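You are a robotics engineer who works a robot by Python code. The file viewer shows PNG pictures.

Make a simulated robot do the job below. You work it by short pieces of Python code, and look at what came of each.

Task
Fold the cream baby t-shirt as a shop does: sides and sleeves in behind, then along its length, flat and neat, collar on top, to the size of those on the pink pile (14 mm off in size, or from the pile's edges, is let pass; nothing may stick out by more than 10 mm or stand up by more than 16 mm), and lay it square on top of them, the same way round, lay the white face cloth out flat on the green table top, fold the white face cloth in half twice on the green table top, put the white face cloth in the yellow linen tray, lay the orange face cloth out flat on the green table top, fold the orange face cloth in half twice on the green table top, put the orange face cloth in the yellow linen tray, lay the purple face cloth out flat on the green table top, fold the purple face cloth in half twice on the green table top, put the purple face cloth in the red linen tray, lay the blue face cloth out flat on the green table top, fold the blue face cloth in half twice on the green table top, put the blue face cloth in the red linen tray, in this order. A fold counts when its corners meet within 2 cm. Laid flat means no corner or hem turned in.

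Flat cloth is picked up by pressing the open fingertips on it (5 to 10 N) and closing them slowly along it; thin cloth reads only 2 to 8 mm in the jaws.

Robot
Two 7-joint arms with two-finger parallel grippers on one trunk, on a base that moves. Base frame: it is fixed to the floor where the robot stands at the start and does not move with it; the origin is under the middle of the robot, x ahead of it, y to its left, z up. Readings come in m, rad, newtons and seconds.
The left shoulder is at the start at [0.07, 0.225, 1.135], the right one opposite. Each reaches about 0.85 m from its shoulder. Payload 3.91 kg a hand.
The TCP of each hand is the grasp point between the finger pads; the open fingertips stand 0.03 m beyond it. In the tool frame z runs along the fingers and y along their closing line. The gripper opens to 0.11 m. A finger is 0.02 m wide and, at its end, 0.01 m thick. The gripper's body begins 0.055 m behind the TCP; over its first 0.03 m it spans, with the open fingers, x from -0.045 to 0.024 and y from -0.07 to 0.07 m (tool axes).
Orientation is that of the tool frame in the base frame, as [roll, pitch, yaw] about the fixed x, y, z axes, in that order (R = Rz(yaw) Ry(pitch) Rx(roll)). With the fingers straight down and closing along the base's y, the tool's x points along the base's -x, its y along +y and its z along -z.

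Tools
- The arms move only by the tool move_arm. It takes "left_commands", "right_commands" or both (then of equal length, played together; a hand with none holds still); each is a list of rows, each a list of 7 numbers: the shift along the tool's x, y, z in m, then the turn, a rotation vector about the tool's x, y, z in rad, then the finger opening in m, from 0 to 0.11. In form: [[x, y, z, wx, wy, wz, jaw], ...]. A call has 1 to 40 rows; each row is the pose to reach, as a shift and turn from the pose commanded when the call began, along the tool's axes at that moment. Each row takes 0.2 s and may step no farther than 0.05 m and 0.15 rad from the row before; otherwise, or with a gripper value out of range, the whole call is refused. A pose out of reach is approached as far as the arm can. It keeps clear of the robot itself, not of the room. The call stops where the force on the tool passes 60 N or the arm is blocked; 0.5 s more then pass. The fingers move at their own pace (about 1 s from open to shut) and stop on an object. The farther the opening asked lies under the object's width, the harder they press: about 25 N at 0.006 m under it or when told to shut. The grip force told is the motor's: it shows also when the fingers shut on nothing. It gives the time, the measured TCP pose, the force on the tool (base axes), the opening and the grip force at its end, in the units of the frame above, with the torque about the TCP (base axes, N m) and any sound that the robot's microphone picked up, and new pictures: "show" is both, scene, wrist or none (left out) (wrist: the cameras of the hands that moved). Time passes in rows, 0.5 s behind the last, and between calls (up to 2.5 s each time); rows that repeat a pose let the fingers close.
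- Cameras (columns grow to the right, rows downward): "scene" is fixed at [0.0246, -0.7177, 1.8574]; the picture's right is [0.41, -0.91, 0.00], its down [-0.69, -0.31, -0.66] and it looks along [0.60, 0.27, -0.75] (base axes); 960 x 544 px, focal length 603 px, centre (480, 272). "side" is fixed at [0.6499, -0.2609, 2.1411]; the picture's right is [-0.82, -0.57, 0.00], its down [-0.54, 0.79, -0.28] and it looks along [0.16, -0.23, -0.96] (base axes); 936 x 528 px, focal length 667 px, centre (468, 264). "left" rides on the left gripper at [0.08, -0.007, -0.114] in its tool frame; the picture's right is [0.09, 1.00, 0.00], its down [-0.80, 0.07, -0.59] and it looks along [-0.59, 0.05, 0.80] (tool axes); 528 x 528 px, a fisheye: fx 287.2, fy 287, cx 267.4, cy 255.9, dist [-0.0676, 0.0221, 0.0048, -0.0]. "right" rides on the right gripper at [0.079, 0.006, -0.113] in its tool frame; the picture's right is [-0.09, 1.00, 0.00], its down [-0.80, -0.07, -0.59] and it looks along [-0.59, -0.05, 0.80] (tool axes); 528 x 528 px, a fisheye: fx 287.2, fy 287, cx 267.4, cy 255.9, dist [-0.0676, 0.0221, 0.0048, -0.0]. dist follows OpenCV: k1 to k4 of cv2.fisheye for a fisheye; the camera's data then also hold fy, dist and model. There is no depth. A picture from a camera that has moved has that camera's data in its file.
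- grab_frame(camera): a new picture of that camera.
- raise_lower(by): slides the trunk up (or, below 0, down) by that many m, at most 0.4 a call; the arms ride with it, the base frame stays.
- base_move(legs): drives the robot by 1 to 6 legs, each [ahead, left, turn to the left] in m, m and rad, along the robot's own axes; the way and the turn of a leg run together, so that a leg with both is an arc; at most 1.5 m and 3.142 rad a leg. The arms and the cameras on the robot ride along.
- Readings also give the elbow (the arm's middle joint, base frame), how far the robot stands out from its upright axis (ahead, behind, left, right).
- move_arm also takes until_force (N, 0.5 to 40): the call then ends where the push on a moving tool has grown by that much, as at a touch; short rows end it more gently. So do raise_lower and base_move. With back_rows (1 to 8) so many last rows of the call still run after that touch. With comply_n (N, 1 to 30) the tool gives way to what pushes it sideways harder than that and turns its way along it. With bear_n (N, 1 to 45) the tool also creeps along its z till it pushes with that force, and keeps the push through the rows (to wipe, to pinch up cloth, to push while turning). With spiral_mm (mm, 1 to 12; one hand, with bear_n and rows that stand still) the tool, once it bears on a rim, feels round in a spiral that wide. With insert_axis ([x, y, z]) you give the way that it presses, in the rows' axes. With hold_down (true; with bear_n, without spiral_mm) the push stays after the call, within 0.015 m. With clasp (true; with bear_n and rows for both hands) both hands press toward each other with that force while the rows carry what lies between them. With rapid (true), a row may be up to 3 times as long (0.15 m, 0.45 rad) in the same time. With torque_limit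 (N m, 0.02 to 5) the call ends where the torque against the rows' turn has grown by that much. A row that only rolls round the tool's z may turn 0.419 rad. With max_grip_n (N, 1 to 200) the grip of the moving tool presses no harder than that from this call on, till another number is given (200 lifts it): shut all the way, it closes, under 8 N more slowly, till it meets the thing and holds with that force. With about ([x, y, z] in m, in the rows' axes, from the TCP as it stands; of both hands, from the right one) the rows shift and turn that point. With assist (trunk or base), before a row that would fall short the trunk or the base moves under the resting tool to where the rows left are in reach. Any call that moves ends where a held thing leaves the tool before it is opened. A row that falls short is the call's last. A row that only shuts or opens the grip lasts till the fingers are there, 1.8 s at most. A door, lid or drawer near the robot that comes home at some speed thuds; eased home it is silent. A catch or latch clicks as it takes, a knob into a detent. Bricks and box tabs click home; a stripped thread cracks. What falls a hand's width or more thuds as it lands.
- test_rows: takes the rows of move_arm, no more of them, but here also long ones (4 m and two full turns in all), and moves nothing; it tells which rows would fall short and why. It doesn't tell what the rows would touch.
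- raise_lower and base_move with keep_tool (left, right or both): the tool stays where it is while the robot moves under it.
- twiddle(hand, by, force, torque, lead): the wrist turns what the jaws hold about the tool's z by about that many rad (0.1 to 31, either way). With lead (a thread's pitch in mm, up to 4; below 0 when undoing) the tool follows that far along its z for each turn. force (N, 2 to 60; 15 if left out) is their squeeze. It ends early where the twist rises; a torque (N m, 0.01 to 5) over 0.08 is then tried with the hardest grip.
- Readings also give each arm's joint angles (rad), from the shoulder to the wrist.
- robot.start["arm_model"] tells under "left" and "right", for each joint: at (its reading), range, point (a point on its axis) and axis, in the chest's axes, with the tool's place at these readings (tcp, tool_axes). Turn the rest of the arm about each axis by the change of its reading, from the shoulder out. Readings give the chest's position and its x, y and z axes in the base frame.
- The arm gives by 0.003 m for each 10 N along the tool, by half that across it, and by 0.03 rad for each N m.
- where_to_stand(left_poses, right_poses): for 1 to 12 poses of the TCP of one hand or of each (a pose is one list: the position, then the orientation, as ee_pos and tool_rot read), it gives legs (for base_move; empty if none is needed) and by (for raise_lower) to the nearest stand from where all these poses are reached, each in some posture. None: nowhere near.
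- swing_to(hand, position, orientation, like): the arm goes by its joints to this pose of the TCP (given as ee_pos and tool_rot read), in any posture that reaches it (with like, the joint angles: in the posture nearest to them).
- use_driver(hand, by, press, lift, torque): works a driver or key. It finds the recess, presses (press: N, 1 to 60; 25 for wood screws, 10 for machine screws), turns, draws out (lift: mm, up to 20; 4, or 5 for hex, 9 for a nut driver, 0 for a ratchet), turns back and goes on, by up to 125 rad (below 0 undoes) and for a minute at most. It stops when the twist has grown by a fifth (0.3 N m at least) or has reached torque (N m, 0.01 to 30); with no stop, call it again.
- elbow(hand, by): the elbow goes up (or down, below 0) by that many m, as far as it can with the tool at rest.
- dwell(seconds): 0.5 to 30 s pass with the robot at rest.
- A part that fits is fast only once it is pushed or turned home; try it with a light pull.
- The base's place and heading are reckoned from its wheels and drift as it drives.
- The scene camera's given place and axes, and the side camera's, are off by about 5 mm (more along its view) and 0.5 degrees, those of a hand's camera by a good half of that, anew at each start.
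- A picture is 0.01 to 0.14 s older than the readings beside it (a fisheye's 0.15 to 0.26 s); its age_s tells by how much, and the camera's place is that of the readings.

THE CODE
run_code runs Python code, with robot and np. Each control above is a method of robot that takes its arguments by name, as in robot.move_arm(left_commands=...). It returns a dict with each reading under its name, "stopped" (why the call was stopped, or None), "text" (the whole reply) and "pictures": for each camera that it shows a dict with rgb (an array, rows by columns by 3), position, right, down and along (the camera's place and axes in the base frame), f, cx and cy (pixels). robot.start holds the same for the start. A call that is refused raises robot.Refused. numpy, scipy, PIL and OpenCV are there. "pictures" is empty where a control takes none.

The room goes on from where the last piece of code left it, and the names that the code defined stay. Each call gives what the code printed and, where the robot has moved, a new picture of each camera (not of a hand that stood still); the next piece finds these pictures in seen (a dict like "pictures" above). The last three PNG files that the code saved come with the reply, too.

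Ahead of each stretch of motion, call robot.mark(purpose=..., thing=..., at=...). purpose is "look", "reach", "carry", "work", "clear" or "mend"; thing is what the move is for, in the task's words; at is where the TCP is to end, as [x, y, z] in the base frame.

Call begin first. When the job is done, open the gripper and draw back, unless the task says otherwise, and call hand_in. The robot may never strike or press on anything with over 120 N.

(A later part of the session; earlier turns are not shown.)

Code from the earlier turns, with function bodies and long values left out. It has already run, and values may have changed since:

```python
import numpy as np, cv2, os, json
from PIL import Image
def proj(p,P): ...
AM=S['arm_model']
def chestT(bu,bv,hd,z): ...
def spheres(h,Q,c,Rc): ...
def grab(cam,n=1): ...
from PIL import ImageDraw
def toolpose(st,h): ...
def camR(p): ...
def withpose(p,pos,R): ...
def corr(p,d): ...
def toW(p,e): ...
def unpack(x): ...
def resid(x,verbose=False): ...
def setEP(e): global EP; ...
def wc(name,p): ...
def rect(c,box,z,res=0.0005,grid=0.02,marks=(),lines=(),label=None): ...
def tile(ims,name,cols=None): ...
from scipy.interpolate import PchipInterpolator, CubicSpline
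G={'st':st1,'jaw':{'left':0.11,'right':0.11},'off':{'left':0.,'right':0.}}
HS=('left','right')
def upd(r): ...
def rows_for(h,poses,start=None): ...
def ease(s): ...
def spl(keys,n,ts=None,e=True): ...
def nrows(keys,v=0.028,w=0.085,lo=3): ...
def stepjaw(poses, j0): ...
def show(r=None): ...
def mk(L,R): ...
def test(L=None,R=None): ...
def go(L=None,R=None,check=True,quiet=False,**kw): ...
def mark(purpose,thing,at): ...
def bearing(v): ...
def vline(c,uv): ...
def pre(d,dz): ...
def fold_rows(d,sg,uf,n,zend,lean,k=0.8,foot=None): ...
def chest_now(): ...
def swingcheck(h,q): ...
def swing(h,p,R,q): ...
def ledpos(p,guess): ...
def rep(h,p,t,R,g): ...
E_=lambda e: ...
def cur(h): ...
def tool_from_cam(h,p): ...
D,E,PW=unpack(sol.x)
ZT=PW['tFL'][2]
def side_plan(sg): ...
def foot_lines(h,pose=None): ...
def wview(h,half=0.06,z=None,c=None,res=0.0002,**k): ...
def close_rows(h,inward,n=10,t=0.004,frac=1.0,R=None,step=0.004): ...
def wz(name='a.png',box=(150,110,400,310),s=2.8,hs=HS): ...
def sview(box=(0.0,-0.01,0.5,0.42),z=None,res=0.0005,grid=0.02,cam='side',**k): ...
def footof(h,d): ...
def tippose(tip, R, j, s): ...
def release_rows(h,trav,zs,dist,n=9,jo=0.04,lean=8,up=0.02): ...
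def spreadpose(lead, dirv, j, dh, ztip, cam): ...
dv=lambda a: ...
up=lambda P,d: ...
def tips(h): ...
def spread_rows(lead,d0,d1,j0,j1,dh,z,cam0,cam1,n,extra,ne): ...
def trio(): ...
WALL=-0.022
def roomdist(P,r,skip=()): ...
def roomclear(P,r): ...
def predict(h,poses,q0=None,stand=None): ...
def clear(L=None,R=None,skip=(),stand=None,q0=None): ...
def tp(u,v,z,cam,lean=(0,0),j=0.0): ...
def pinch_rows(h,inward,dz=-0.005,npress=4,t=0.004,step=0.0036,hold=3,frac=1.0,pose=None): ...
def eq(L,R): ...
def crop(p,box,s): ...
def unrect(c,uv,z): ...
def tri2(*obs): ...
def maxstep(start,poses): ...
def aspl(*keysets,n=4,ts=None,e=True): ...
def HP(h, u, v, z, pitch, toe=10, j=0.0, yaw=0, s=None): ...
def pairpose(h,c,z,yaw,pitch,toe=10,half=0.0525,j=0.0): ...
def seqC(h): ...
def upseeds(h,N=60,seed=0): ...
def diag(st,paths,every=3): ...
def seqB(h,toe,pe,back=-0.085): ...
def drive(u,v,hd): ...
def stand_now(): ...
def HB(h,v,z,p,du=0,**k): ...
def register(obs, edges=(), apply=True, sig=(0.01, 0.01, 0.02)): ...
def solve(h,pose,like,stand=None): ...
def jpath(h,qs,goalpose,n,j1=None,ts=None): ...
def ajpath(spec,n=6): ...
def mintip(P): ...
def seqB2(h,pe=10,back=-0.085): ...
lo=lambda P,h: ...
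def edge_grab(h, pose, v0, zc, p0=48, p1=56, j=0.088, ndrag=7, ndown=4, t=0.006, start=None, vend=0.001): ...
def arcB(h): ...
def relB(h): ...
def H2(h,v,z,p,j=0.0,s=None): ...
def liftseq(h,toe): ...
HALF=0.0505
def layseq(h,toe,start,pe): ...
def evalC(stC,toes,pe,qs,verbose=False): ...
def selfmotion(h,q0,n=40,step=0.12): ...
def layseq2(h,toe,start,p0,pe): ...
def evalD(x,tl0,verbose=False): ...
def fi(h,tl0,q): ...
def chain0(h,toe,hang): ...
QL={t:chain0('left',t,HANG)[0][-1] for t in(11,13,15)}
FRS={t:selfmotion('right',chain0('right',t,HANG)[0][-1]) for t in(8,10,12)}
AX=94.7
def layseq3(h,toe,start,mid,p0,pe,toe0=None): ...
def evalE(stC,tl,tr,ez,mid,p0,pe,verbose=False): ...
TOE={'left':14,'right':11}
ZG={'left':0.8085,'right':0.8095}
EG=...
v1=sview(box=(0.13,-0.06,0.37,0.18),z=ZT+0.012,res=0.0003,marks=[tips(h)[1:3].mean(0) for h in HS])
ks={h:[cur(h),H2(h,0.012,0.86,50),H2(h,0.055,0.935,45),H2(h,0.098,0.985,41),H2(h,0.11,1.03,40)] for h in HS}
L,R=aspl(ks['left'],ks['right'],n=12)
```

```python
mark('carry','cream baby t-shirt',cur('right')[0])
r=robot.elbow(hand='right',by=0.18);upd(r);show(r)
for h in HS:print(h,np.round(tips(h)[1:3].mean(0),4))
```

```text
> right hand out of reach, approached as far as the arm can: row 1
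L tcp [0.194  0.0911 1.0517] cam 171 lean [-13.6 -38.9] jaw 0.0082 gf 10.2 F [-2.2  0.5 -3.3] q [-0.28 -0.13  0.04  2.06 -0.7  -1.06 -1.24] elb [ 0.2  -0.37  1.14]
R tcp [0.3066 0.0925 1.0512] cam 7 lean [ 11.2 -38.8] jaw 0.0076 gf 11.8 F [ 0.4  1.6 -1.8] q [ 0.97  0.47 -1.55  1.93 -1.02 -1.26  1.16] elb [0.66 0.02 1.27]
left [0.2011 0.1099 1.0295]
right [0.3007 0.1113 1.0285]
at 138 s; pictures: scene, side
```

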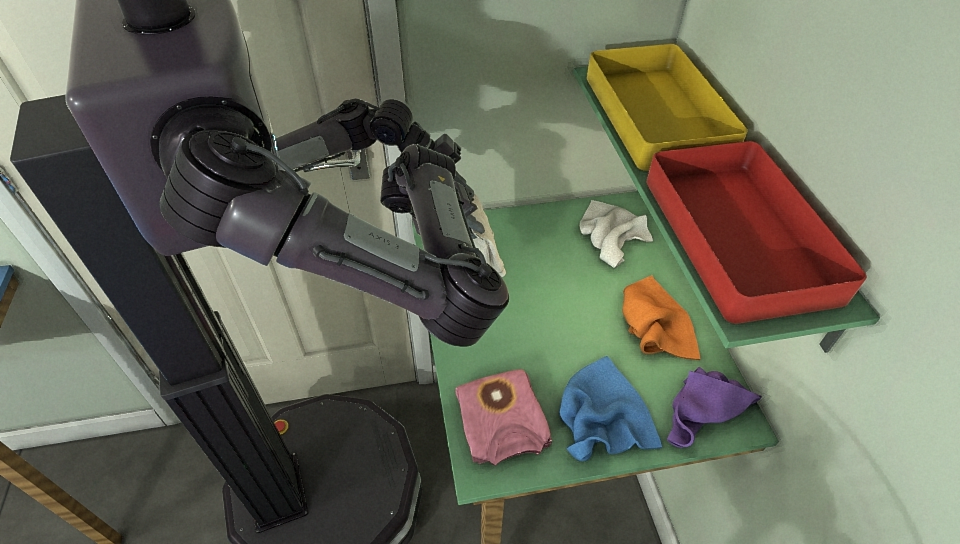

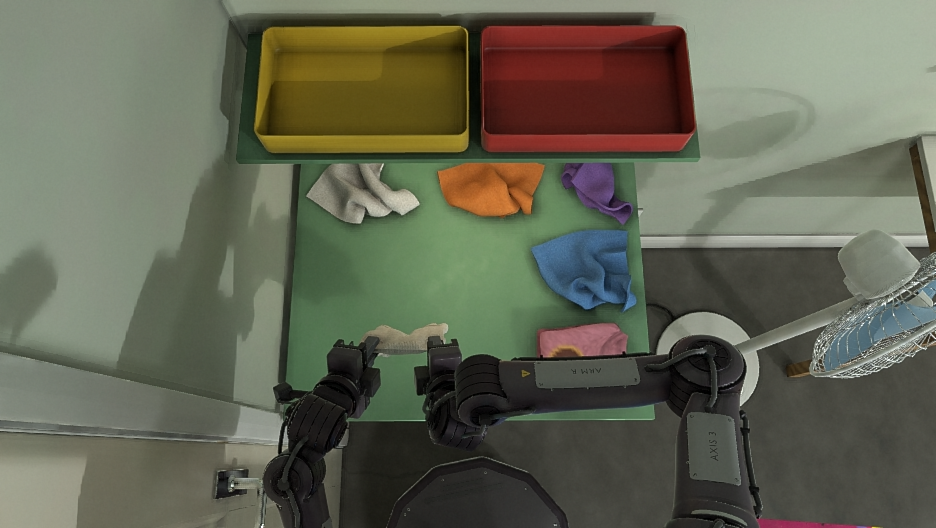

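```python
FRS[11]=selfmotion('right',np.array(G['st']['right_joint angles']))
sc_={ez:round(float(evalE((0.55,-0.235,25,1.429),14,11,ez,(0.44,0.11,48,10),-14,-20)),3) for ez in(1.27,1.30,1.33,1.35,1.37)};print(sc_)
if sc_[1.27]<0.02:
    r=robot.elbow(hand='right',by=0.075);upd(r);show(r)
```

```text
{1.27: 0.007, 1.3: 0.015, 1.33: 0.034, 1.35: 0.034, 1.37: 0.027}
L tcp [0.1934 0.091  1.0518] cam 171 lean [-13.6 -38.9] jaw 0.0082 gf 10.7 F [-1.7 -0.3 -3.4] q [-0.28 -0.13  0.04  2.07 -0.7  -1.07 -1.24] elb [ 0.2  -0.37  1.14]
R tcp [0.3061 0.0926 1.0512] cam 7 lean [ 11.2 -38.9] jaw 0.0076 gf 12.1 F [ 1.   2.5 -1.2] q [ 1.31  0.33 -1.88  1.92 -1.14 -1.08  1.62] elb [0.61 0.06 1.35]
at 139 s; pictures: scene, side
```

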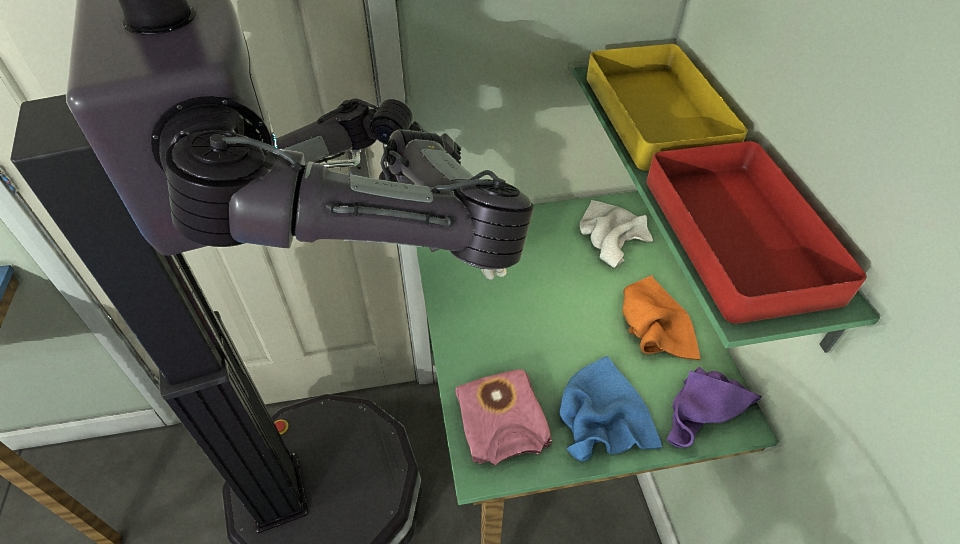

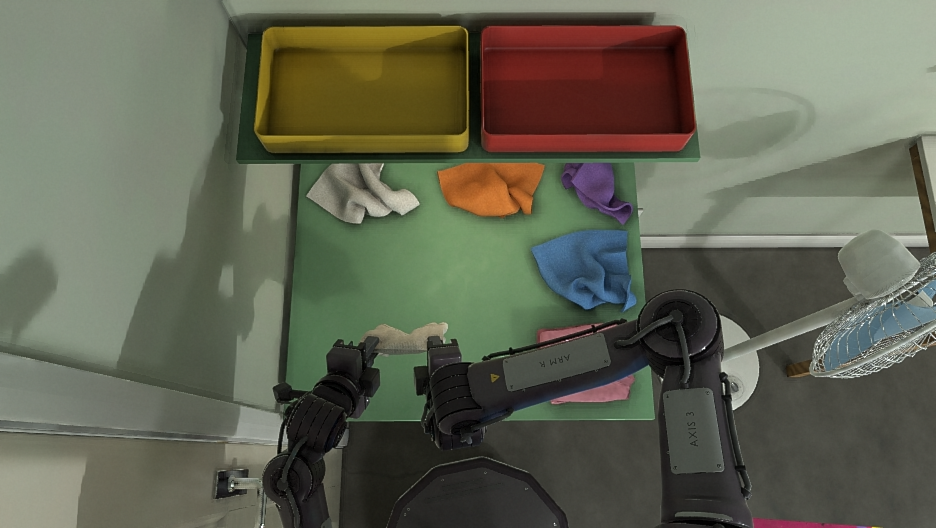

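```python
pre_drive={h:wc(h,grab(h,3)) for h in HS}
mark('carry','cream baby t-shirt',[0.27,0.13,1.05])
r=drive(0.55,-0.235,25)
post={h:grab(h,3) for h in HS}
ims=[]
for h in HS:
    c=wc(h,post[h]);im=Image.fromarray(c['rgb']).resize((950,950),Image.BICUBIC);d=ImageDraw.Draw(im);s=950/528
    pts=[(u,0,ZT) for u in np.arange(0,0.73,0.04)]+[(0.015,0.469,ZT+.002),(0.296,0.522,ZT+.002),(0.491,0.346,ZT+.002),PW['dot']]+[(0,v,ZT) for v in np.arange(0,0.6,0.05)]
    for P in pts:
        x,y=(proj(c,P)+.5)*s;d.ellipse([x-2,y-2,x+2,y+2],fill='red')
    ims.append(im)
tile(ims,'a.png')
```

```text
L tcp [0.2674 0.1401 1.0517] cam 184 lean [ -5.  -41.6] jaw 0.0082 gf 10.8 F [-1.7 -1.4 -3.9] q [-0.28 -0.13  0.04  2.07 -0.7  -1.07 -1.24] elb [ 0.38 -0.31  1.14]
R tcp [0.377  0.1671 1.0509] cam 20 lean [ 19.3 -34.5] jaw 0.0074 gf 12.0 F [ 0.4  0.4 -0.8] q [ 1.31  0.33 -1.88  1.92 -1.14 -1.08  1.61] elb [0.68 0.21 1.35]
stand [ 0.5513 -0.2344 24.3455  1.429 ]
at 143 s; pictures: scene, right, left, side, a.png
```

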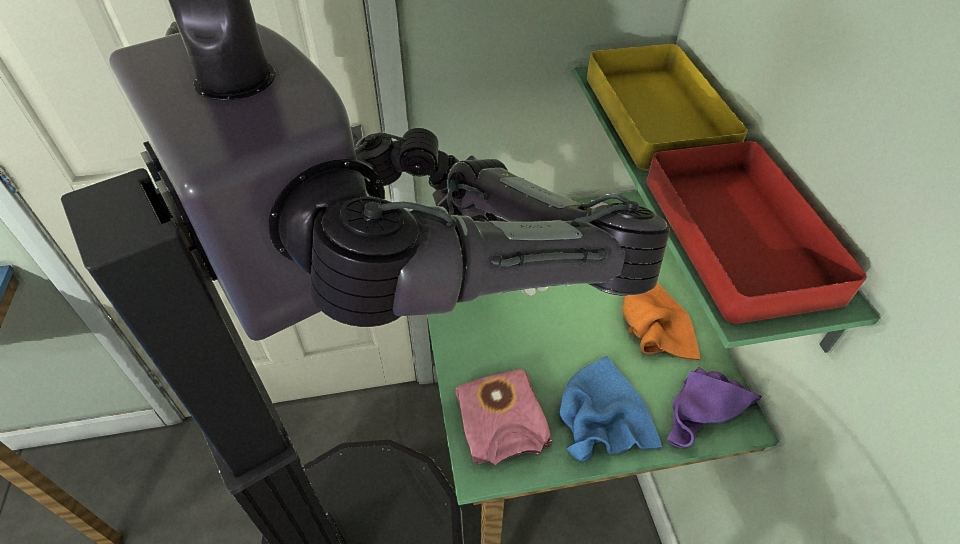

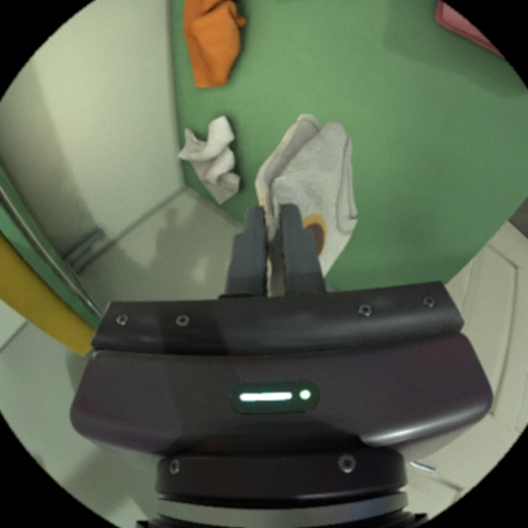

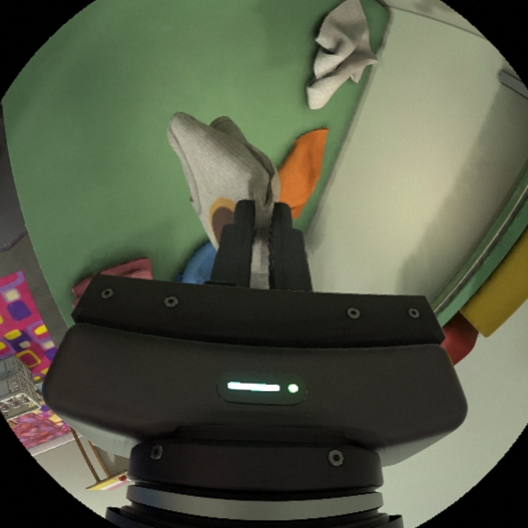

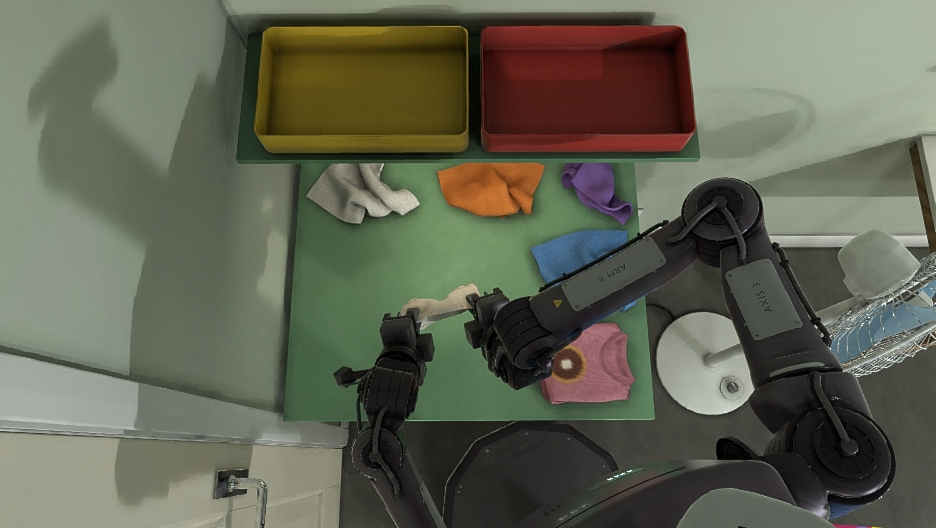

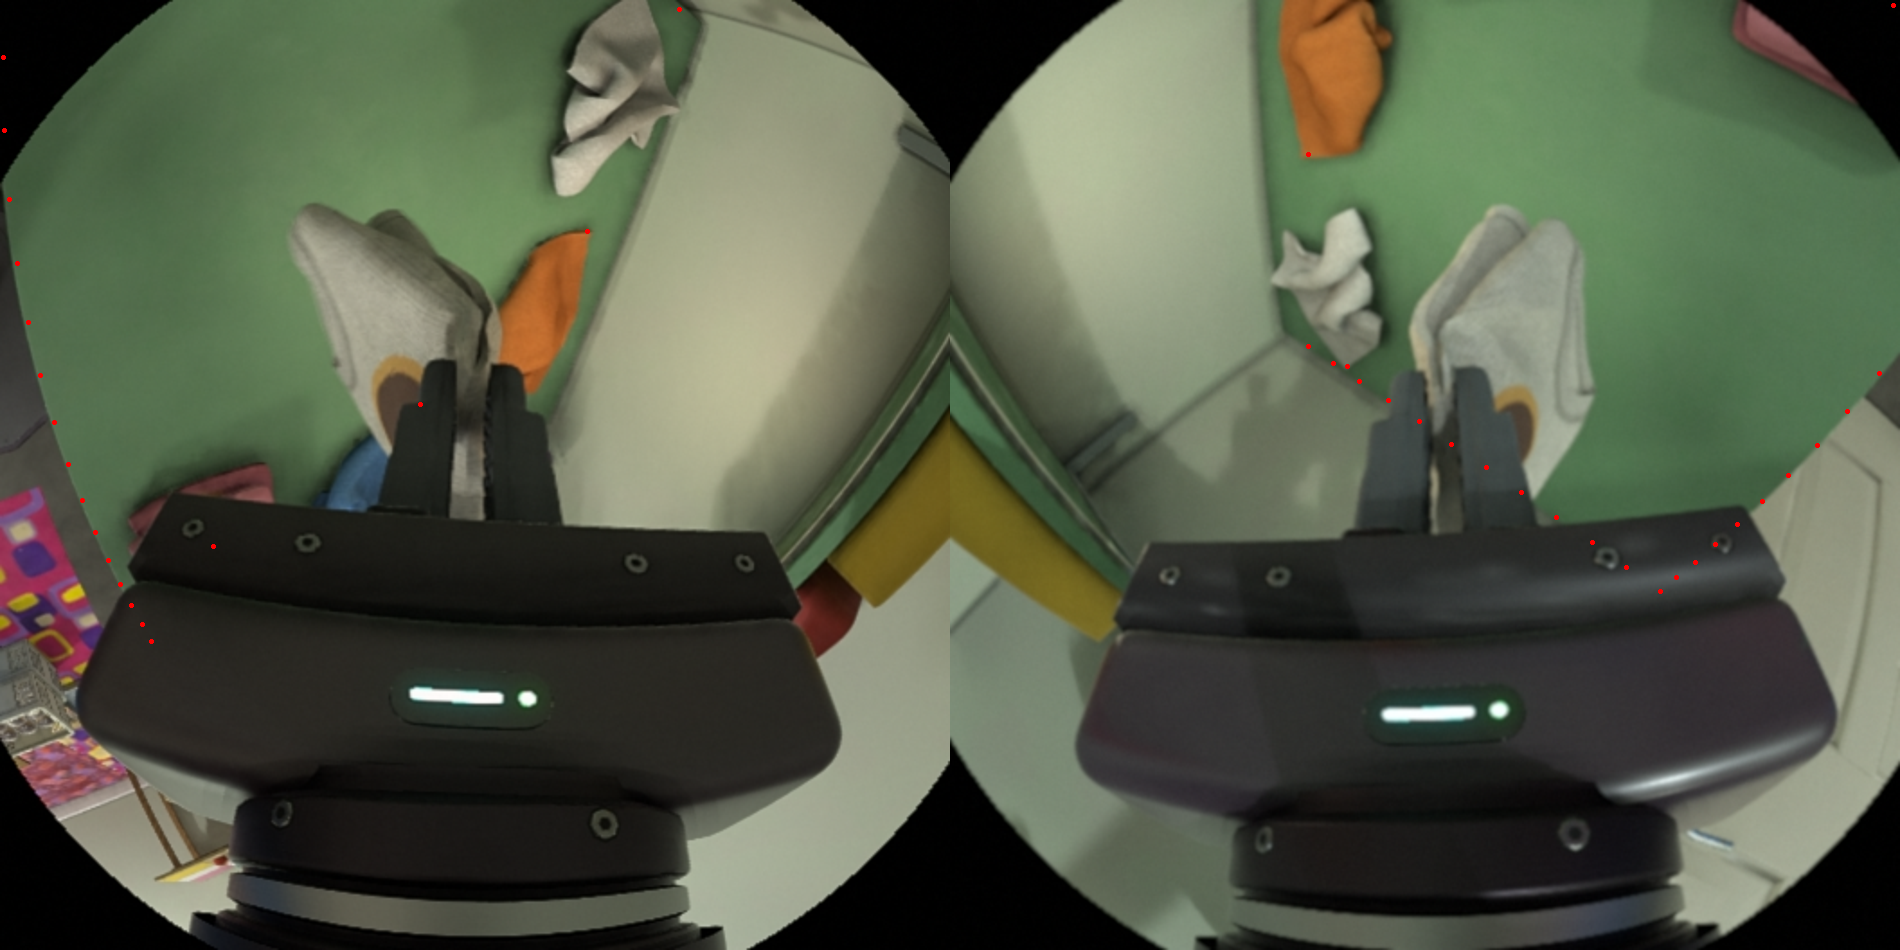

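```python
C=np.array([0.668,0.1165]);DA=dv(AX-90)
PP=lambda h,c,z,p,y=AX,j=0.0:pairpose(h,c,z,y,p,TOE[h],HALF,j)
def pairpath(keys,n,ts=None,e=True):
    # keys: (cu,cv,z,yaw,pitch)
    K=np.array(keys,float)
    if ts is None:d=np.maximum(np.linalg.norm(np.diff(K[:,:3],axis=0),axis=1),0.3*np.radians(np.linalg.norm(np.diff(K[:,3:],axis=0),axis=1)));ts=np.r_[0,np.cumsum(d)]/d.sum()
    s=np.arange(1,n+1)/n
    if e:s=0.7*ease(s)+0.3*s
    f=PchipInterpolator(ts,K)(s)
    return [[PP(h,x[:2],x[2],x[4],x[3]) for x in f] for h in HS]
tl,tr=[tips(h)[1:3].mean(0) for h in HS];c0=(tl+tr)/2;y0=bearing(tr-tl);print(c0,y0,np.linalg.norm(tr-tl))
s0=C-DA*0.012
L,R=pairpath([(*c0,stand_now()[2]-11.4,40),(0.44,0.115,1.025,48,10),(*s0,1.01,AX,-14)],18)
print(maxstep(cur('left'),L),maxstep(cur('right'),R))
res=clear(L,R);print(test(L,R))
L2,R2=pairpath([(*s0,1.01,AX,-14),(*(C-DA*0.07),0.955,AX,-16),(*(C-DA*0.12),0.90,AX,-19),(*(C-DA*0.136),0.853,AX,-20),(*(C-DA*0.17),0.865,AX,-20)],10)
print(test(L+L2,R+R2));clear(L+L2,R+R2);
```

```text
[0.3186 0.1721 1.0288] 13.98952555963617 0.09999074407214359
0.9068573508397764 0.9068573508397758
  left {} err 0.000 end q [ 0.09 -0.12 -1.39  1.72  0.56 -1.52  0.53] elb [ 0.35 -0.21  1.14]
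  right {} err 0.000 end q [ 1.74  0.76 -2.29  1.98 -1.22  0.06 -0.06] elb [0.81 0.21 1.46]
  arms 0.059
every row is in reach
every row is in reach
  left {} err 0.000 end q [-0.45 -0.08 -0.52  1.73 -0.08 -1.08  0.19] elb [ 0.39 -0.35  1.15]
  right {} err 0.000 end q [ 1.28  0.02 -2.27  1.12 -1.17  0.2  -0.02] elb [0.6  0.18 1.33]
  arms 0.059
at 143 s; pictures: scene, side
```

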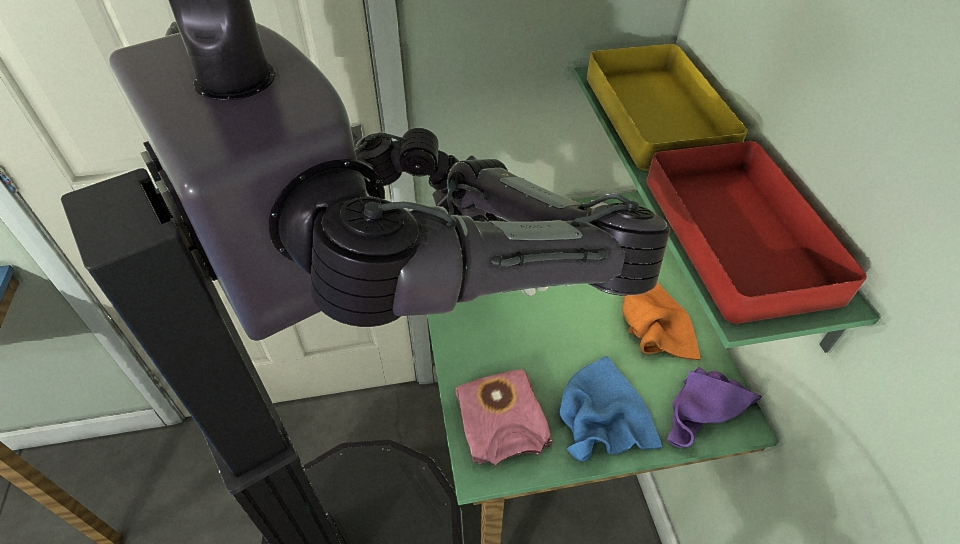

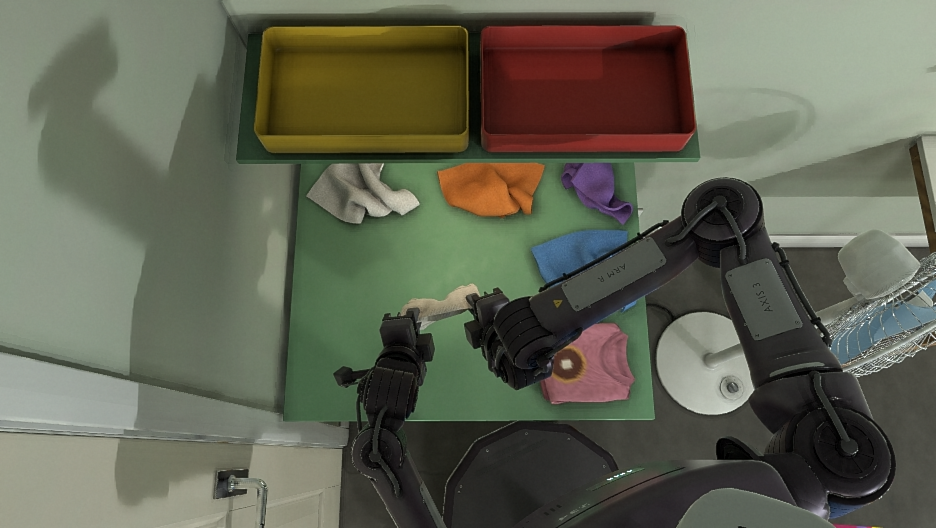

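```python
AX=93.0;DA=dv(AX-90);C=np.array([0.668,0.113])
PP=lambda h,c,z,p,y=None,j=0.0:pairpose(h,c,z,AX if y is None else y,p,TOE[h],HALF,j)
s0=C-DA*0.012
L,R=pairpath([(*c0,13.5,40),(0.44,0.115,1.028,48,10),(*s0,1.005,AX,-14)],20)
mark('carry','cream baby t-shirt',L[-1][0])
go(L,R)
tile([crop(grab('scene',2),(400,280,620,500),4),crop(grab('side',2),(500,270,720,490),4)],'a.png')
wz('b.png',box=(100,30,430,300),s=2.8)
```

```text
STOPPED: stopped in row 1 (left hand): the arm was blocked; the commanded pose is now the measured one
  > left joints allow a turn about the tool's z of: [3.491, -4.189]
  > right joints allow a turn about the tool's z of: [4.887, -2.967]
  > the left forearm leant on something, up to 15 N
  > stops so far: 1
  > stopped in row 1 (left hand): the arm was blocked; the commanded pose is now the measured one
L tcp [0.2668 0.1388 1.0511] cam 184 lean [ -5.  -41.8] jaw 0.0082 gf 11.4 F [-0.8 -0.9 -4.6] q [ 0.88  1.02 -1.51  2.09 -0.34 -0.67  0.11] elb [ 0.04 -0.25  1.32]
R tcp [0.3754 0.1656 1.051 ] cam 20 lean [ 19.2 -34.5] jaw 0.0074 gf 12.2 F [-0.1  2.4 -2.3] q [ 1.31  0.33 -1.88  1.92 -1.15 -1.08  1.62] elb [0.68 0.21 1.35]
at 147 s; pictures: scene, side, a.png, b.png
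```

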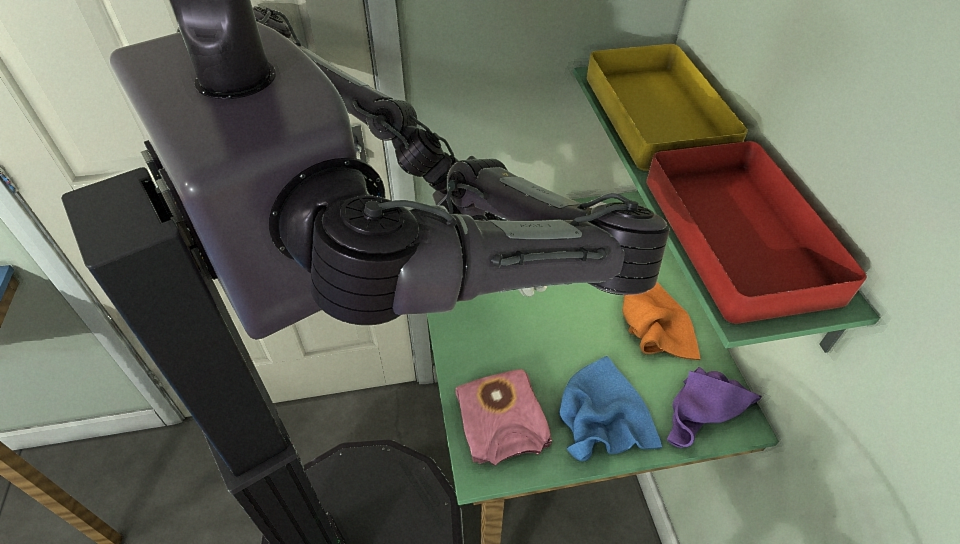

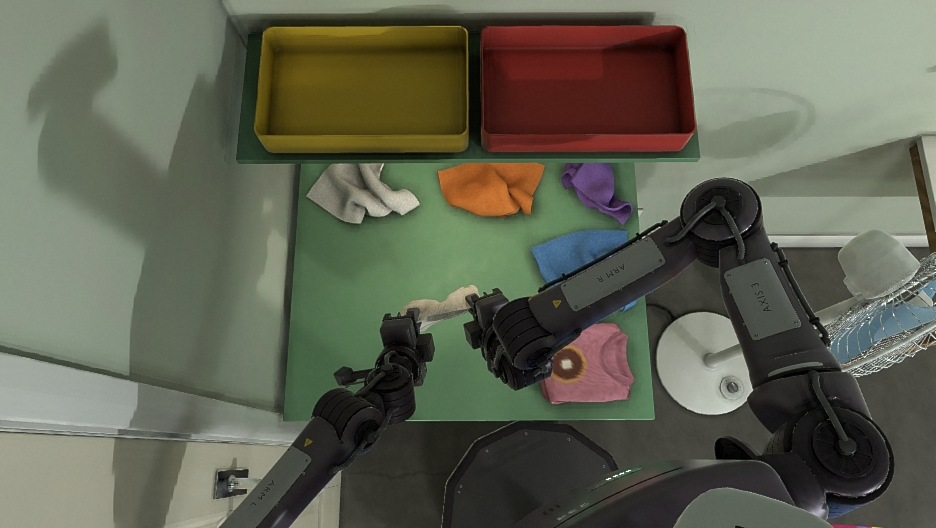

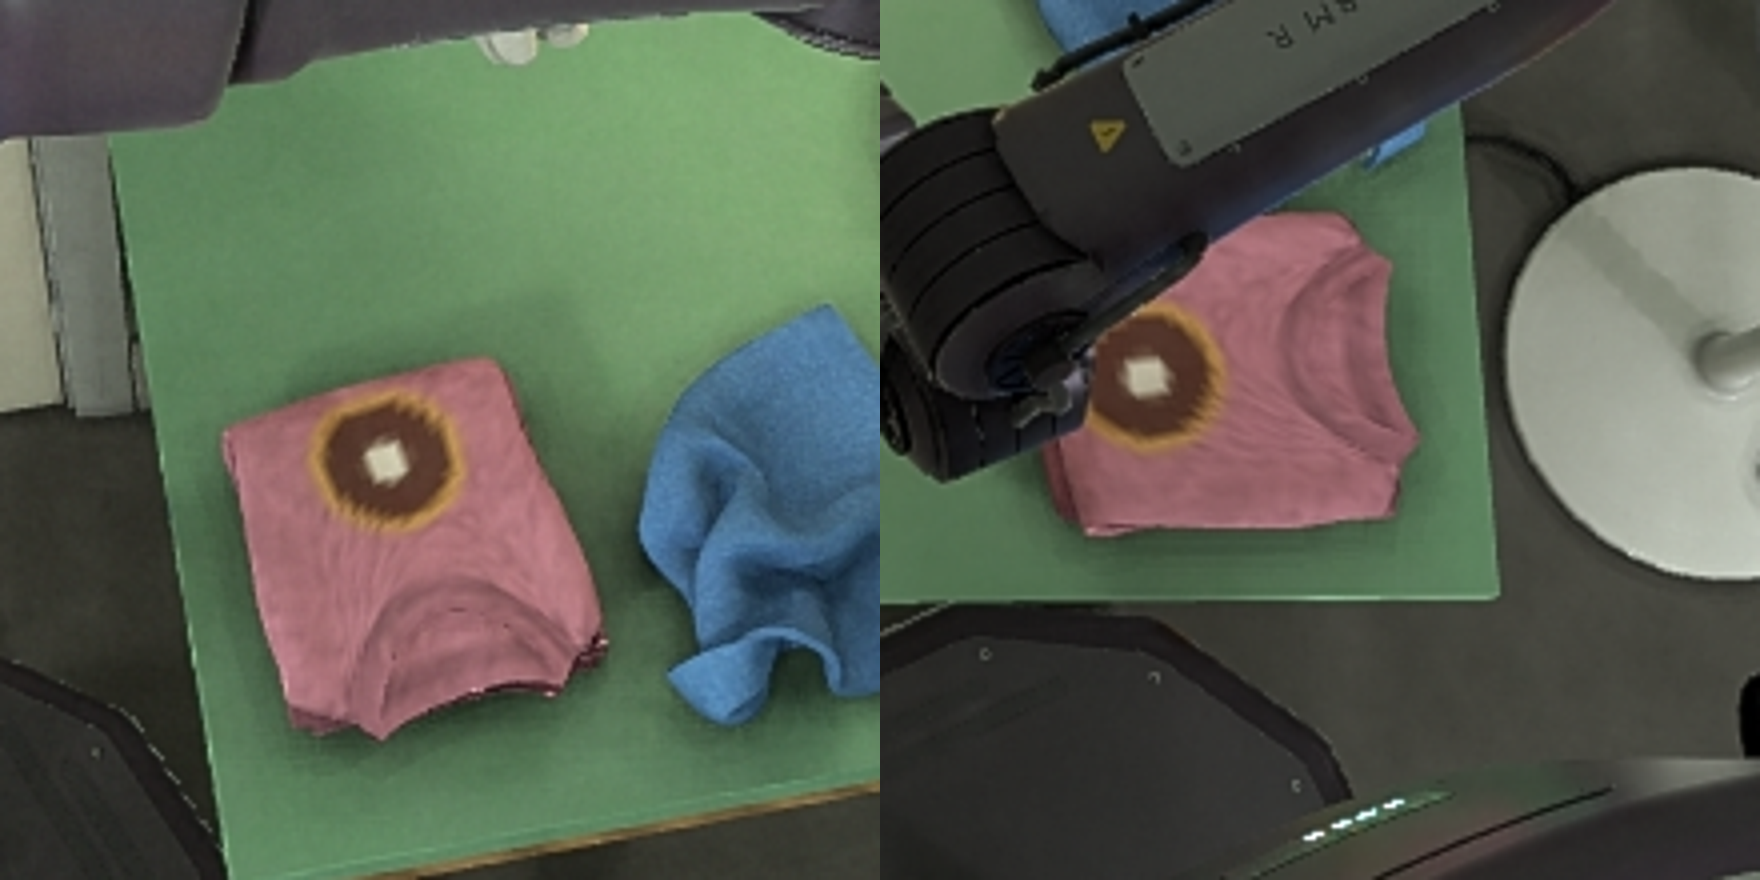

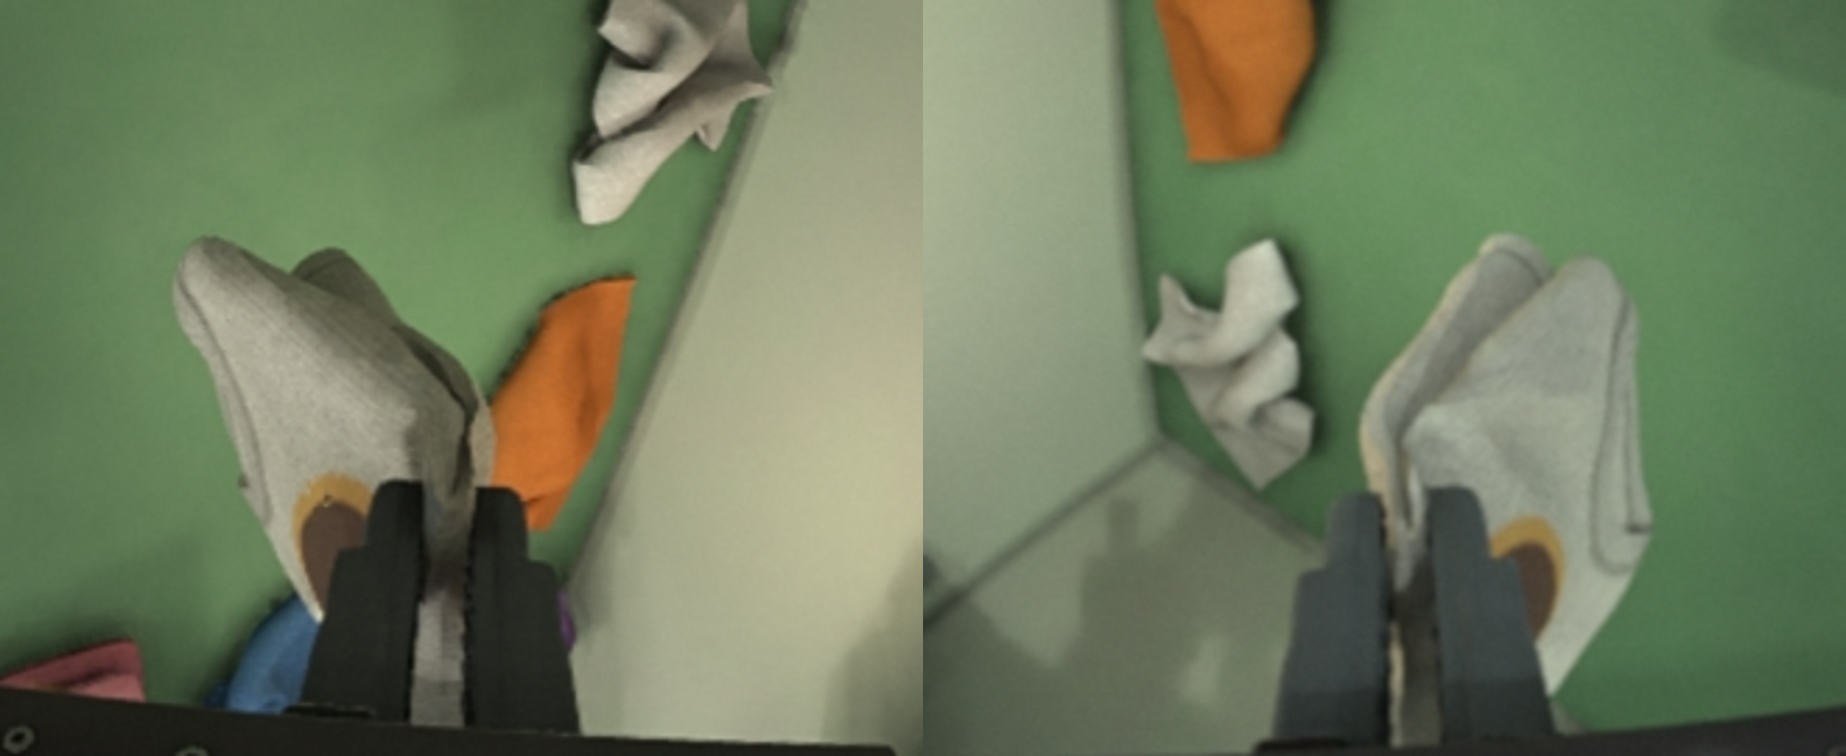

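```python
print(G['st']['text'])
def worst(h,pose,q,stand=None):
    c_,Rc_=chest_now() if stand is None else chestT(*stand)
    F=selfmotion(h,q);P,r=spheres(h,F,c_,Rc_);d=roomdist(P,r)
    return {k:round(float(v.min()),3) for k,v in d.items() if v.min()<0.05}
tl,tr=[tips(h)[1:3].mean(0) for h in HS];c0=(tl+tr)/2;y0=bearing(tr-tl);print(c0,y0,np.linalg.norm(tr-tl))
L,R=pairpath([(*c0,13.5,40),(0.44,0.125,1.028,40,18),(*s0,1.005,AX,-14)],20)
L2,R2=pairpath([(*s0,1.005,AX,-14),(*(C-DA*0.07),0.955,AX,-16),(*(C-DA*0.12),0.90,AX,-19),(*(C-DA*0.136),0.853,AX,-20),(*(C-DA*0.17),0.865,AX,-20)],10)
res=clear(L+L2,R+R2)
Q,P,r,e=res['left'];QR=res['right'][0]
for k in range(0,30,2):print(k,np.round(Q[k],2),np.round(P[k,5],2),'wall %.3f'%(P[k,:,0]-r-WALL).min(),worst('left',None,Q[k]),worst('right',None,QR[k]))
```

```text
t: 146.2
left_ee_pos: [0.8475, -0.3832, 1.0511]
left_tool_rot: [2.422, 0.178, 0.674]
left_force: [0.1, 1.2, -4.6]
left_wrist_torque: [-0.19, -0.41, 0.09]
left_opening: 0.0082
left_grip_force: 11.4
left_joint angles: [0.876, 1.025, -1.511, 2.089, -0.335, -0.668, 0.112]
left_elbow: [0.817, 0.064, 1.32]
right_ee_pos: [0.7733, -0.4669, 1.051]
right_tool_rot: [-2.44, 0.152, -2.189]
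right_force: [1.4, -1.9, -2.3]
right_wrist_torque: [0.0, -0.02, 0.07]
right_opening: 0.0074
right_grip_force: 12.2
right_joint angles: [1.309, 0.328, -1.88, 1.918, -1.148, -1.079, 1.616]
right_elbow: [0.544, -0.675, 1.349]
left joints allow a turn about the tool's z of: [3.491, -4.189]
right joints allow a turn about the tool's z of: [4.887, -2.967]
the left forearm leant on something, up to 15 N
trunk travel left (down, up): [-0.925, 0.015]
robot x, y, heading: [0.4014, -0.2376, -0.542]
stands out: [0.49, 0.26, 0.54, 0.37]
chest position: [0.4059, -0.2368, 1.4294]
chest axes: [[0.8583, -0.5131, -0.0038], [0.5131, 0.8584, -0.0009], [0.0037, -0.0012, 1.0]]
stops so far: 1
stopped in row 1 (left hand): the arm was blocked; the commanded pose is now the measured one
[0.3175 0.1707 1.0286] 13.889519400686677 0.09902552612893509
  left {'wall': '-0.002@0/5'} err 0.000 end q [ 0.64  0.43 -1.65  1.69 -0.57 -0.69  1.93] elb [ 0.15 -0.16  1.2 ]
  right {} err 0.000 end q [ 1.3   0.02 -2.31  1.14 -1.13  0.24  0.02] elb [0.6  0.18 1.34]
  arms 0.059
0 [ 0.88  1.   -1.5   2.09 -0.4  -0.7   0.19] [ 0.04 -0.24  1.32] wall -0.002 {'wall': -0.012} {}
2 [ 0.87  0.92 -1.46  2.13 -0.58 -0.83  0.43] [ 0.04 -0.22  1.3 ] wall 0.005 {'wall': -0.004} {}
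4 [ 0.83  0.76 -1.37  2.13 -0.97 -0.96  0.86] [ 0.07 -0.19  1.28] wall 0.028 {'wall': 0.016} {}
6 [ 0.82  0.51 -1.32  2.07 -1.45 -1.01  1.45] [ 0.11 -0.13  1.25] wall 0.074 {} {'fan': 0.049}
8 [ 1.16  0.29 -1.65  2.01 -1.45 -0.77  2.02] [ 0.14 -0.05  1.31] wall 0.104 {} {'fan': 0.033}
10 [ 1.19  0.12 -1.69  1.92 -1.45 -0.66  2.32] [ 0.18 -0.02  1.32] wall 0.146 {} {'fan': 0.029}
12 [ 1.12 -0.   -1.66  1.83 -1.45 -0.65  2.53] [ 0.22 -0.01  1.3 ] wall 0.182 {} {'fan': 0.035}
14 [ 1.01 -0.09 -1.61  1.73 -1.45 -0.73  2.66] [ 0.25 -0.02  1.27] wall 0.214 {} {'fan': 0.046}
16 [ 0.86 -0.16 -1.55  1.65 -1.45 -0.86  2.72] [ 0.28 -0.04  1.24] wall 0.243 {} {}
18 [ 0.66 -0.19 -1.44  1.58 -1.45 -1.05  2.66] [ 0.31 -0.07  1.2 ] wall 0.271 {} {}
20 [ 0.49 -0.16 -1.32  1.58 -1.39 -1.2   2.48] [ 0.32 -0.11  1.17] wall 0.275 {} {}
22 [ 0.55  0.02 -1.41  1.67 -1.17 -1.08  2.35] [ 0.26 -0.11  1.18] wall 0.222 {} {}
24 [ 0.61  0.22 -1.52  1.73 -0.86 -0.92  2.15] [ 0.2  -0.13  1.19] wall 0.162 {} {}
26 [ 0.62  0.31 -1.65  1.63 -0.58 -0.75  1.96] [ 0.18 -0.14  1.19] wall 0.139 {} {}
28 [ 0.63  0.39 -1.66  1.64 -0.54 -0.7   1.92] [ 0.16 -0.15  1.2 ] wall 0.120 {} {}
at 147 s; pictures: none, as the robot has not moved
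```

```python
for tgt in[(0.50,0.13,1.028,25,35),(0.50,0.13,1.028,18,38),(0.48,0.14,1.028,30,38)]:
    L,R=pairpath([(*c0,13.8,40),tgt],7)
    res=clear(L,R);Q,P,r,e=res['left']
    print(tgt,[round(float((P[k,:,0]-r-WALL).min()),3) for k in range(7)],worst('left',None,Q[-1]),worst('right',None,res['right'][0][-1]),test(L,R))
```

```text
left {'wall': '-0.001@0/5'} err 0.000 end q [ 0.66  0.49 -1.52  2.11 -0.44 -1.37  0.41] elb [ 0.13 -0.16  1.21]
  right {'fan': '-0.006@6/5'} err 0.000 end q [ 1.55  1.16 -2.54  2.41  0.08 -0.89  0.26] elb [0.92 0.15 1.41]
  arms 0.059
(0.5, 0.13, 1.028, 25, 35) [-0.001, 0.006, 0.018, 0.036, 0.059, 0.08, 0.092] {} {'fan': -0.06} every row is in reach
  left {'wall': '-0.001@0/5'} err 0.000 end q [ 0.78  0.55 -1.67  2.13 -0.19 -1.25  0.2 ] elb [ 0.11 -0.15  1.24]
  right {'fan': '0.011@6/5'} err 0.000 end q [ 1.39  1.08 -2.56  2.42  0.5  -1.05  0.03] elb [0.9  0.16 1.39]
  arms 0.059
(0.5, 0.13, 1.028, 18, 38) [-0.001, 0.005, 0.015, 0.029, 0.046, 0.061, 0.071] {} {'fan': -0.06} every row is in reach
  left {'wall': '-0.001@0/5'} err 0.000 end q [ 0.77  0.51 -1.69  2.11 -0.13 -1.41  0.32] elb [ 0.12 -0.15  1.23]
  right {'fan': '0.009@6/5'} err 0.000 end q [ 1.56  1.1  -2.54  2.36  0.13 -0.83  0.2 ] elb [0.9  0.16 1.41]
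  arms 0.059
(0.48, 0.14, 1.028, 30, 38) [-0.001, 0.006, 0.017, 0.034, 0.052, 0.069, 0.081] {} {'fan': -0.06} every row is in reach
at 147 s; pictures: scene, side
```

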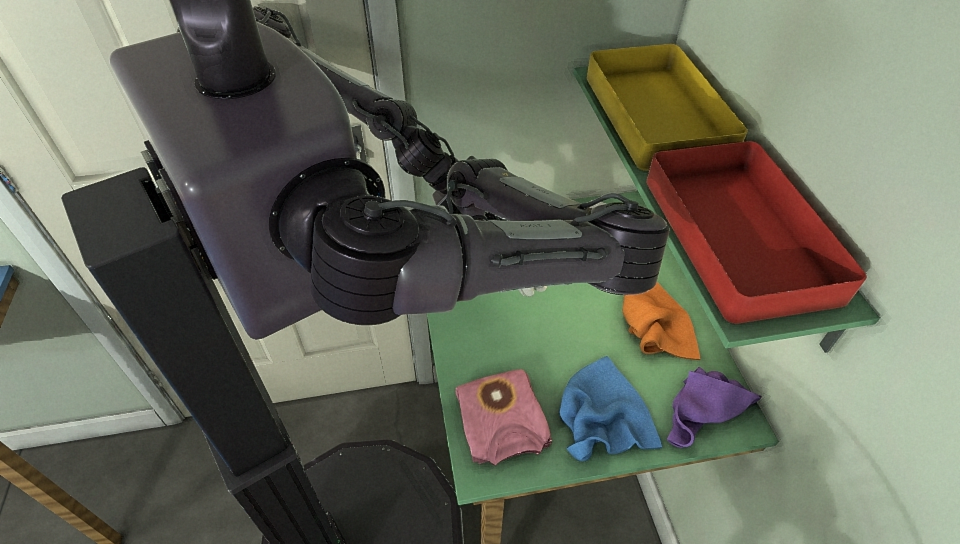

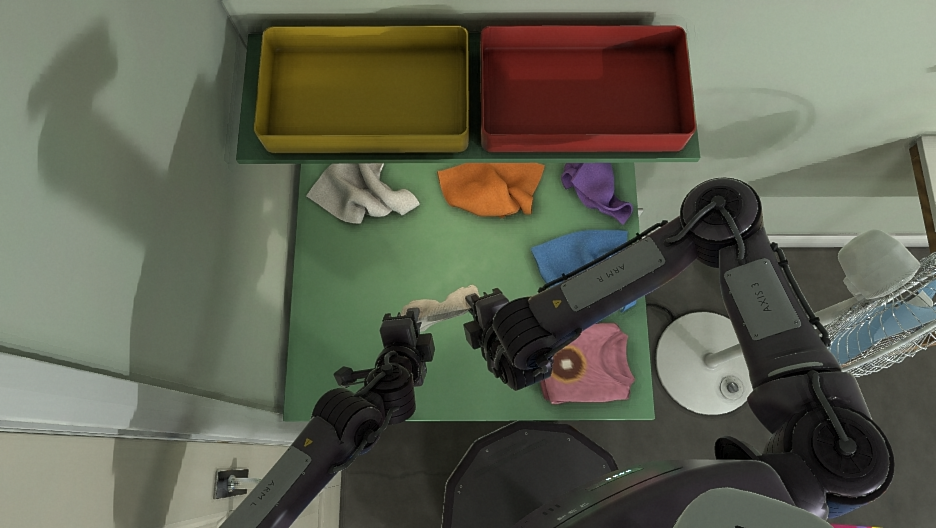

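```python
FL=selfmotion('left',np.array(G['st']['left_joint angles']));c_,Rc_=chest_now();Pf,r=spheres('left',FL,c_,Rc_);m=AM['left']
L,R=pairpath([(*c0,13.8,40),(0.44,0.115,1.028,48,10),(*s0,1.005,AX,-14)],20)
for i in range(0,len(FL),3):
    Q,P,r,e=predict('left',L+L2,FL[i]);mar=np.minimum(Q-m['lo'],m['hi']-Q)
    print(i,np.round(FL[i],2),np.round(Pf[i,5],2),'mar %.2f j%d@%d'%(mar.min(),mar.min(0).argmin()+1,mar.min(1).argmin()),'dq %.2f'%np.abs(np.diff(Q,axis=0)).max(),'wall %.3f'%(P[...,0]-r-WALL).min(),'err %.3f'%e,np.round(Q[19],2))
for tgt in[(0.40,0.145,1.028,28,28),(0.42,0.14,1.028,30,28),(0.42,0.14,1.028,36,26)]:
    L_,R_=pairpath([(*c0,13.8,40),tgt],6)
    res=clear(L_,R_);Q,P,r,e=res['left'];print(worst('left',None,Q[-1]),worst('right',None,res['right'][0][-1]))
```

```text
0 [ 1.72  0.75 -2.49  2.1  -0.05 -0.62  0.55] [ 0.04 -0.14  1.45] mar 0.02 j3@29 dq 0.23 wall 0.007 err 0.000 [ 1.06 -0.27 -1.76  1.61 -1.23 -0.7   2.96]
3 [ 1.53  0.88 -2.26  2.09 -0.14 -0.63  0.41] [ 0.03 -0.17  1.41] mar 0.10 j7@19 dq 0.22 wall -0.009 err 0.000 [ 0.98 -0.25 -1.7   1.6  -1.28 -0.78  2.9 ]
6 [ 1.33  0.97 -2.02  2.09 -0.21 -0.64  0.3 ] [ 0.02 -0.2   1.38] mar 0.11 j5@12 dq 0.23 wall -0.013 err 0.000 [ 0.9  -0.23 -1.64  1.59 -1.32 -0.84  2.85]
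9 [ 1.1   1.01 -1.77  2.09 -0.28 -0.65  0.2 ] [ 0.03 -0.23  1.35] mar 0.06 j5@12 dq 0.24 wall -0.010 err 0.000 [ 0.78 -0.21 -1.54  1.57 -1.37 -0.95  2.76]
12 [ 0.88  1.02 -1.51  2.09 -0.34 -0.67  0.11] [ 0.03 -0.25  1.32] mar 0.03 j5@12 dq 0.26 wall -0.003 err 0.000 [ 0.63 -0.21 -1.42  1.56 -1.42 -1.09  2.65]
15 [ 0.65  1.01 -1.26  2.09 -0.39 -0.69  0.02] [ 0.04 -0.26  1.29] mar 0.02 j5@11 dq 0.33 wall 0.009 err 0.000 [ 0.57 -0.21 -1.38  1.56 -1.43 -1.15  2.6 ]
18 [ 0.43  0.96 -1.    2.08 -0.45 -0.71 -0.08] [ 0.06 -0.28  1.26] mar 0.00 j5@6 dq 0.38 wall 0.027 err 0.005 [ 0.47 -0.21 -1.3   1.55 -1.46 -1.24  2.52]
21 [ 0.22  0.87 -0.76  2.08 -0.51 -0.74 -0.21] [ 0.09 -0.3   1.23] mar 0.00 j5@6 dq 0.57 wall 0.054 err 0.005 [ 0.47 -0.21 -1.3   1.55 -1.46 -1.24  2.52]
24 [ 0.05  0.73 -0.54  2.08 -0.58 -0.79 -0.36] [ 0.13 -0.32  1.2 ] mar 0.09 j5@6 dq 0.23 wall 0.094 err 0.000 [ 0.21 -0.19 -1.14  1.61 -1.2  -1.45  2.03]
27 [-0.09  0.54 -0.35  2.07 -0.65 -0.85 -0.54] [ 0.18 -0.33  1.17] mar 0.29 j6@11 dq 0.13 wall 0.147 err 0.000 [ 0.08 -0.09 -1.23  1.74 -0.26 -1.51  1.17]
30 [-0.18  0.33 -0.2   2.07 -0.7  -0.92 -0.74] [ 0.24 -0.33  1.14] mar 0.32 j6@11 dq 0.13 wall 0.175 err 0.000 [ 0.07 -0.08 -1.29  1.74  0.07 -1.51  0.89]
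33 [-0.25  0.1  -0.07  2.07 -0.71 -0.99 -0.98] [ 0.31 -0.33  1.13] mar 0.31 j2@19 dq 0.15 wall 0.175 err 0.000 [ 0.07 -0.1  -1.34  1.73  0.33 -1.5   0.67]
36 [-0.29 -0.11  0.03  2.07 -0.68 -1.06 -1.23] [ 0.37 -0.31  1.14] mar 0.28 j2@19 dq 0.16 wall 0.175 err 0.000 [ 0.07 -0.12 -1.38  1.72  0.56 -1.5   0.48]
39 [-0.31 -0.31  0.09  2.07 -0.6  -1.11 -1.51] [ 0.42 -0.29  1.15] mar 0.10 j2@0 dq 0.22 wall 0.175 err 0.000 [ 0.04 -0.19 -1.42  1.65  1.   -1.48  0.07]
  left {'wall': '-0.002@0/5'} err 0.000 end q [ 0.79  0.67 -1.33  2.11 -1.05 -1.02  0.93] elb [ 0.08 -0.17  1.26]
  right {} err 0.000 end q [ 1.55  0.71 -2.13  2.18 -0.68 -0.72  1.07] elb [0.79 0.21 1.42]
  arms 0.059
{'wall': 0.031} {}
  left {'wall': '-0.001@0/5'} err 0.000 end q [ 0.71  0.58 -1.27  2.1  -1.17 -1.13  1.03] elb [ 0.11 -0.17  1.23]
  right {} err 0.000 end q [ 1.59  0.78 -2.22  2.23 -0.59 -0.71  0.97] elb [0.81 0.21 1.43]
  arms 0.059
{'wall': 0.049} {'fan': 0.027}
  left {'wall': '-0.001@0/5'} err 0.000 end q [ 0.71  0.48 -1.25  2.06 -1.43 -1.16  1.35] elb [ 0.13 -0.15  1.23]
  right {} err 0.000 end q [ 1.64  0.8  -2.23  2.2  -0.57 -0.58  0.86] elb [0.82 0.21 1.43]
  arms 0.059
{} {'fan': 0.031}
at 147 s; pictures: none, as the robot has not moved
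```

```python
L,R=pairpath([(*c0,13.8,40),(0.42,0.14,1.028,30,28)],6)
mark('carry','cream baby t-shirt',L[-1][0])
go(L,R)
L,R=pairpath([(0.42,0.14,1.028,30,28),(0.52,0.12,1.025,60,3),(*s0,1.005,AX,-14)],16)
res=clear(L+L2,R+R2);print(test(L,R));print(test(L+L2,R+R2))
print(worst('left',None,res['left'][0][0]))
```

```text
> left joints allow a turn about the tool's z of: [5.061, -5.061]
  > right joints allow a turn about the tool's z of: [2.269, -4.189]
  > stops so far: 1
L tcp [0.3771 0.0995 1.0542] cam 203 lean [  1.1 -31. ] jaw 0.0080 gf 10.3 F [-1.7 -0.7 -3.9] q [ 0.73  0.59 -1.28  2.11 -1.17 -1.12  1.04] elb [ 0.11 -0.17  1.24]
R tcp [0.4767 0.1564 1.0543] cam 35 lean [ 23.4 -17.9] jaw 0.0074 gf 11.5 F [ 0.5  2.8 -2.2] q [ 1.58  0.79 -2.19  2.24 -0.61 -0.73  0.98] elb [0.82 0.21 1.42]
  left {} err 0.001 end q [ 0.64  0.44 -1.64  1.69 -0.57 -0.69  1.92] elb [ 0.15 -0.16  1.2 ]
  right {} err 0.000 end q [ 1.32 -0.   -2.36  1.14 -1.09  0.28  0.05] elb [0.59 0.18 1.34]
  arms 0.059
every row is in reach
every row is in reach
{}
at 150 s; pictures: scene, right, left, side
```

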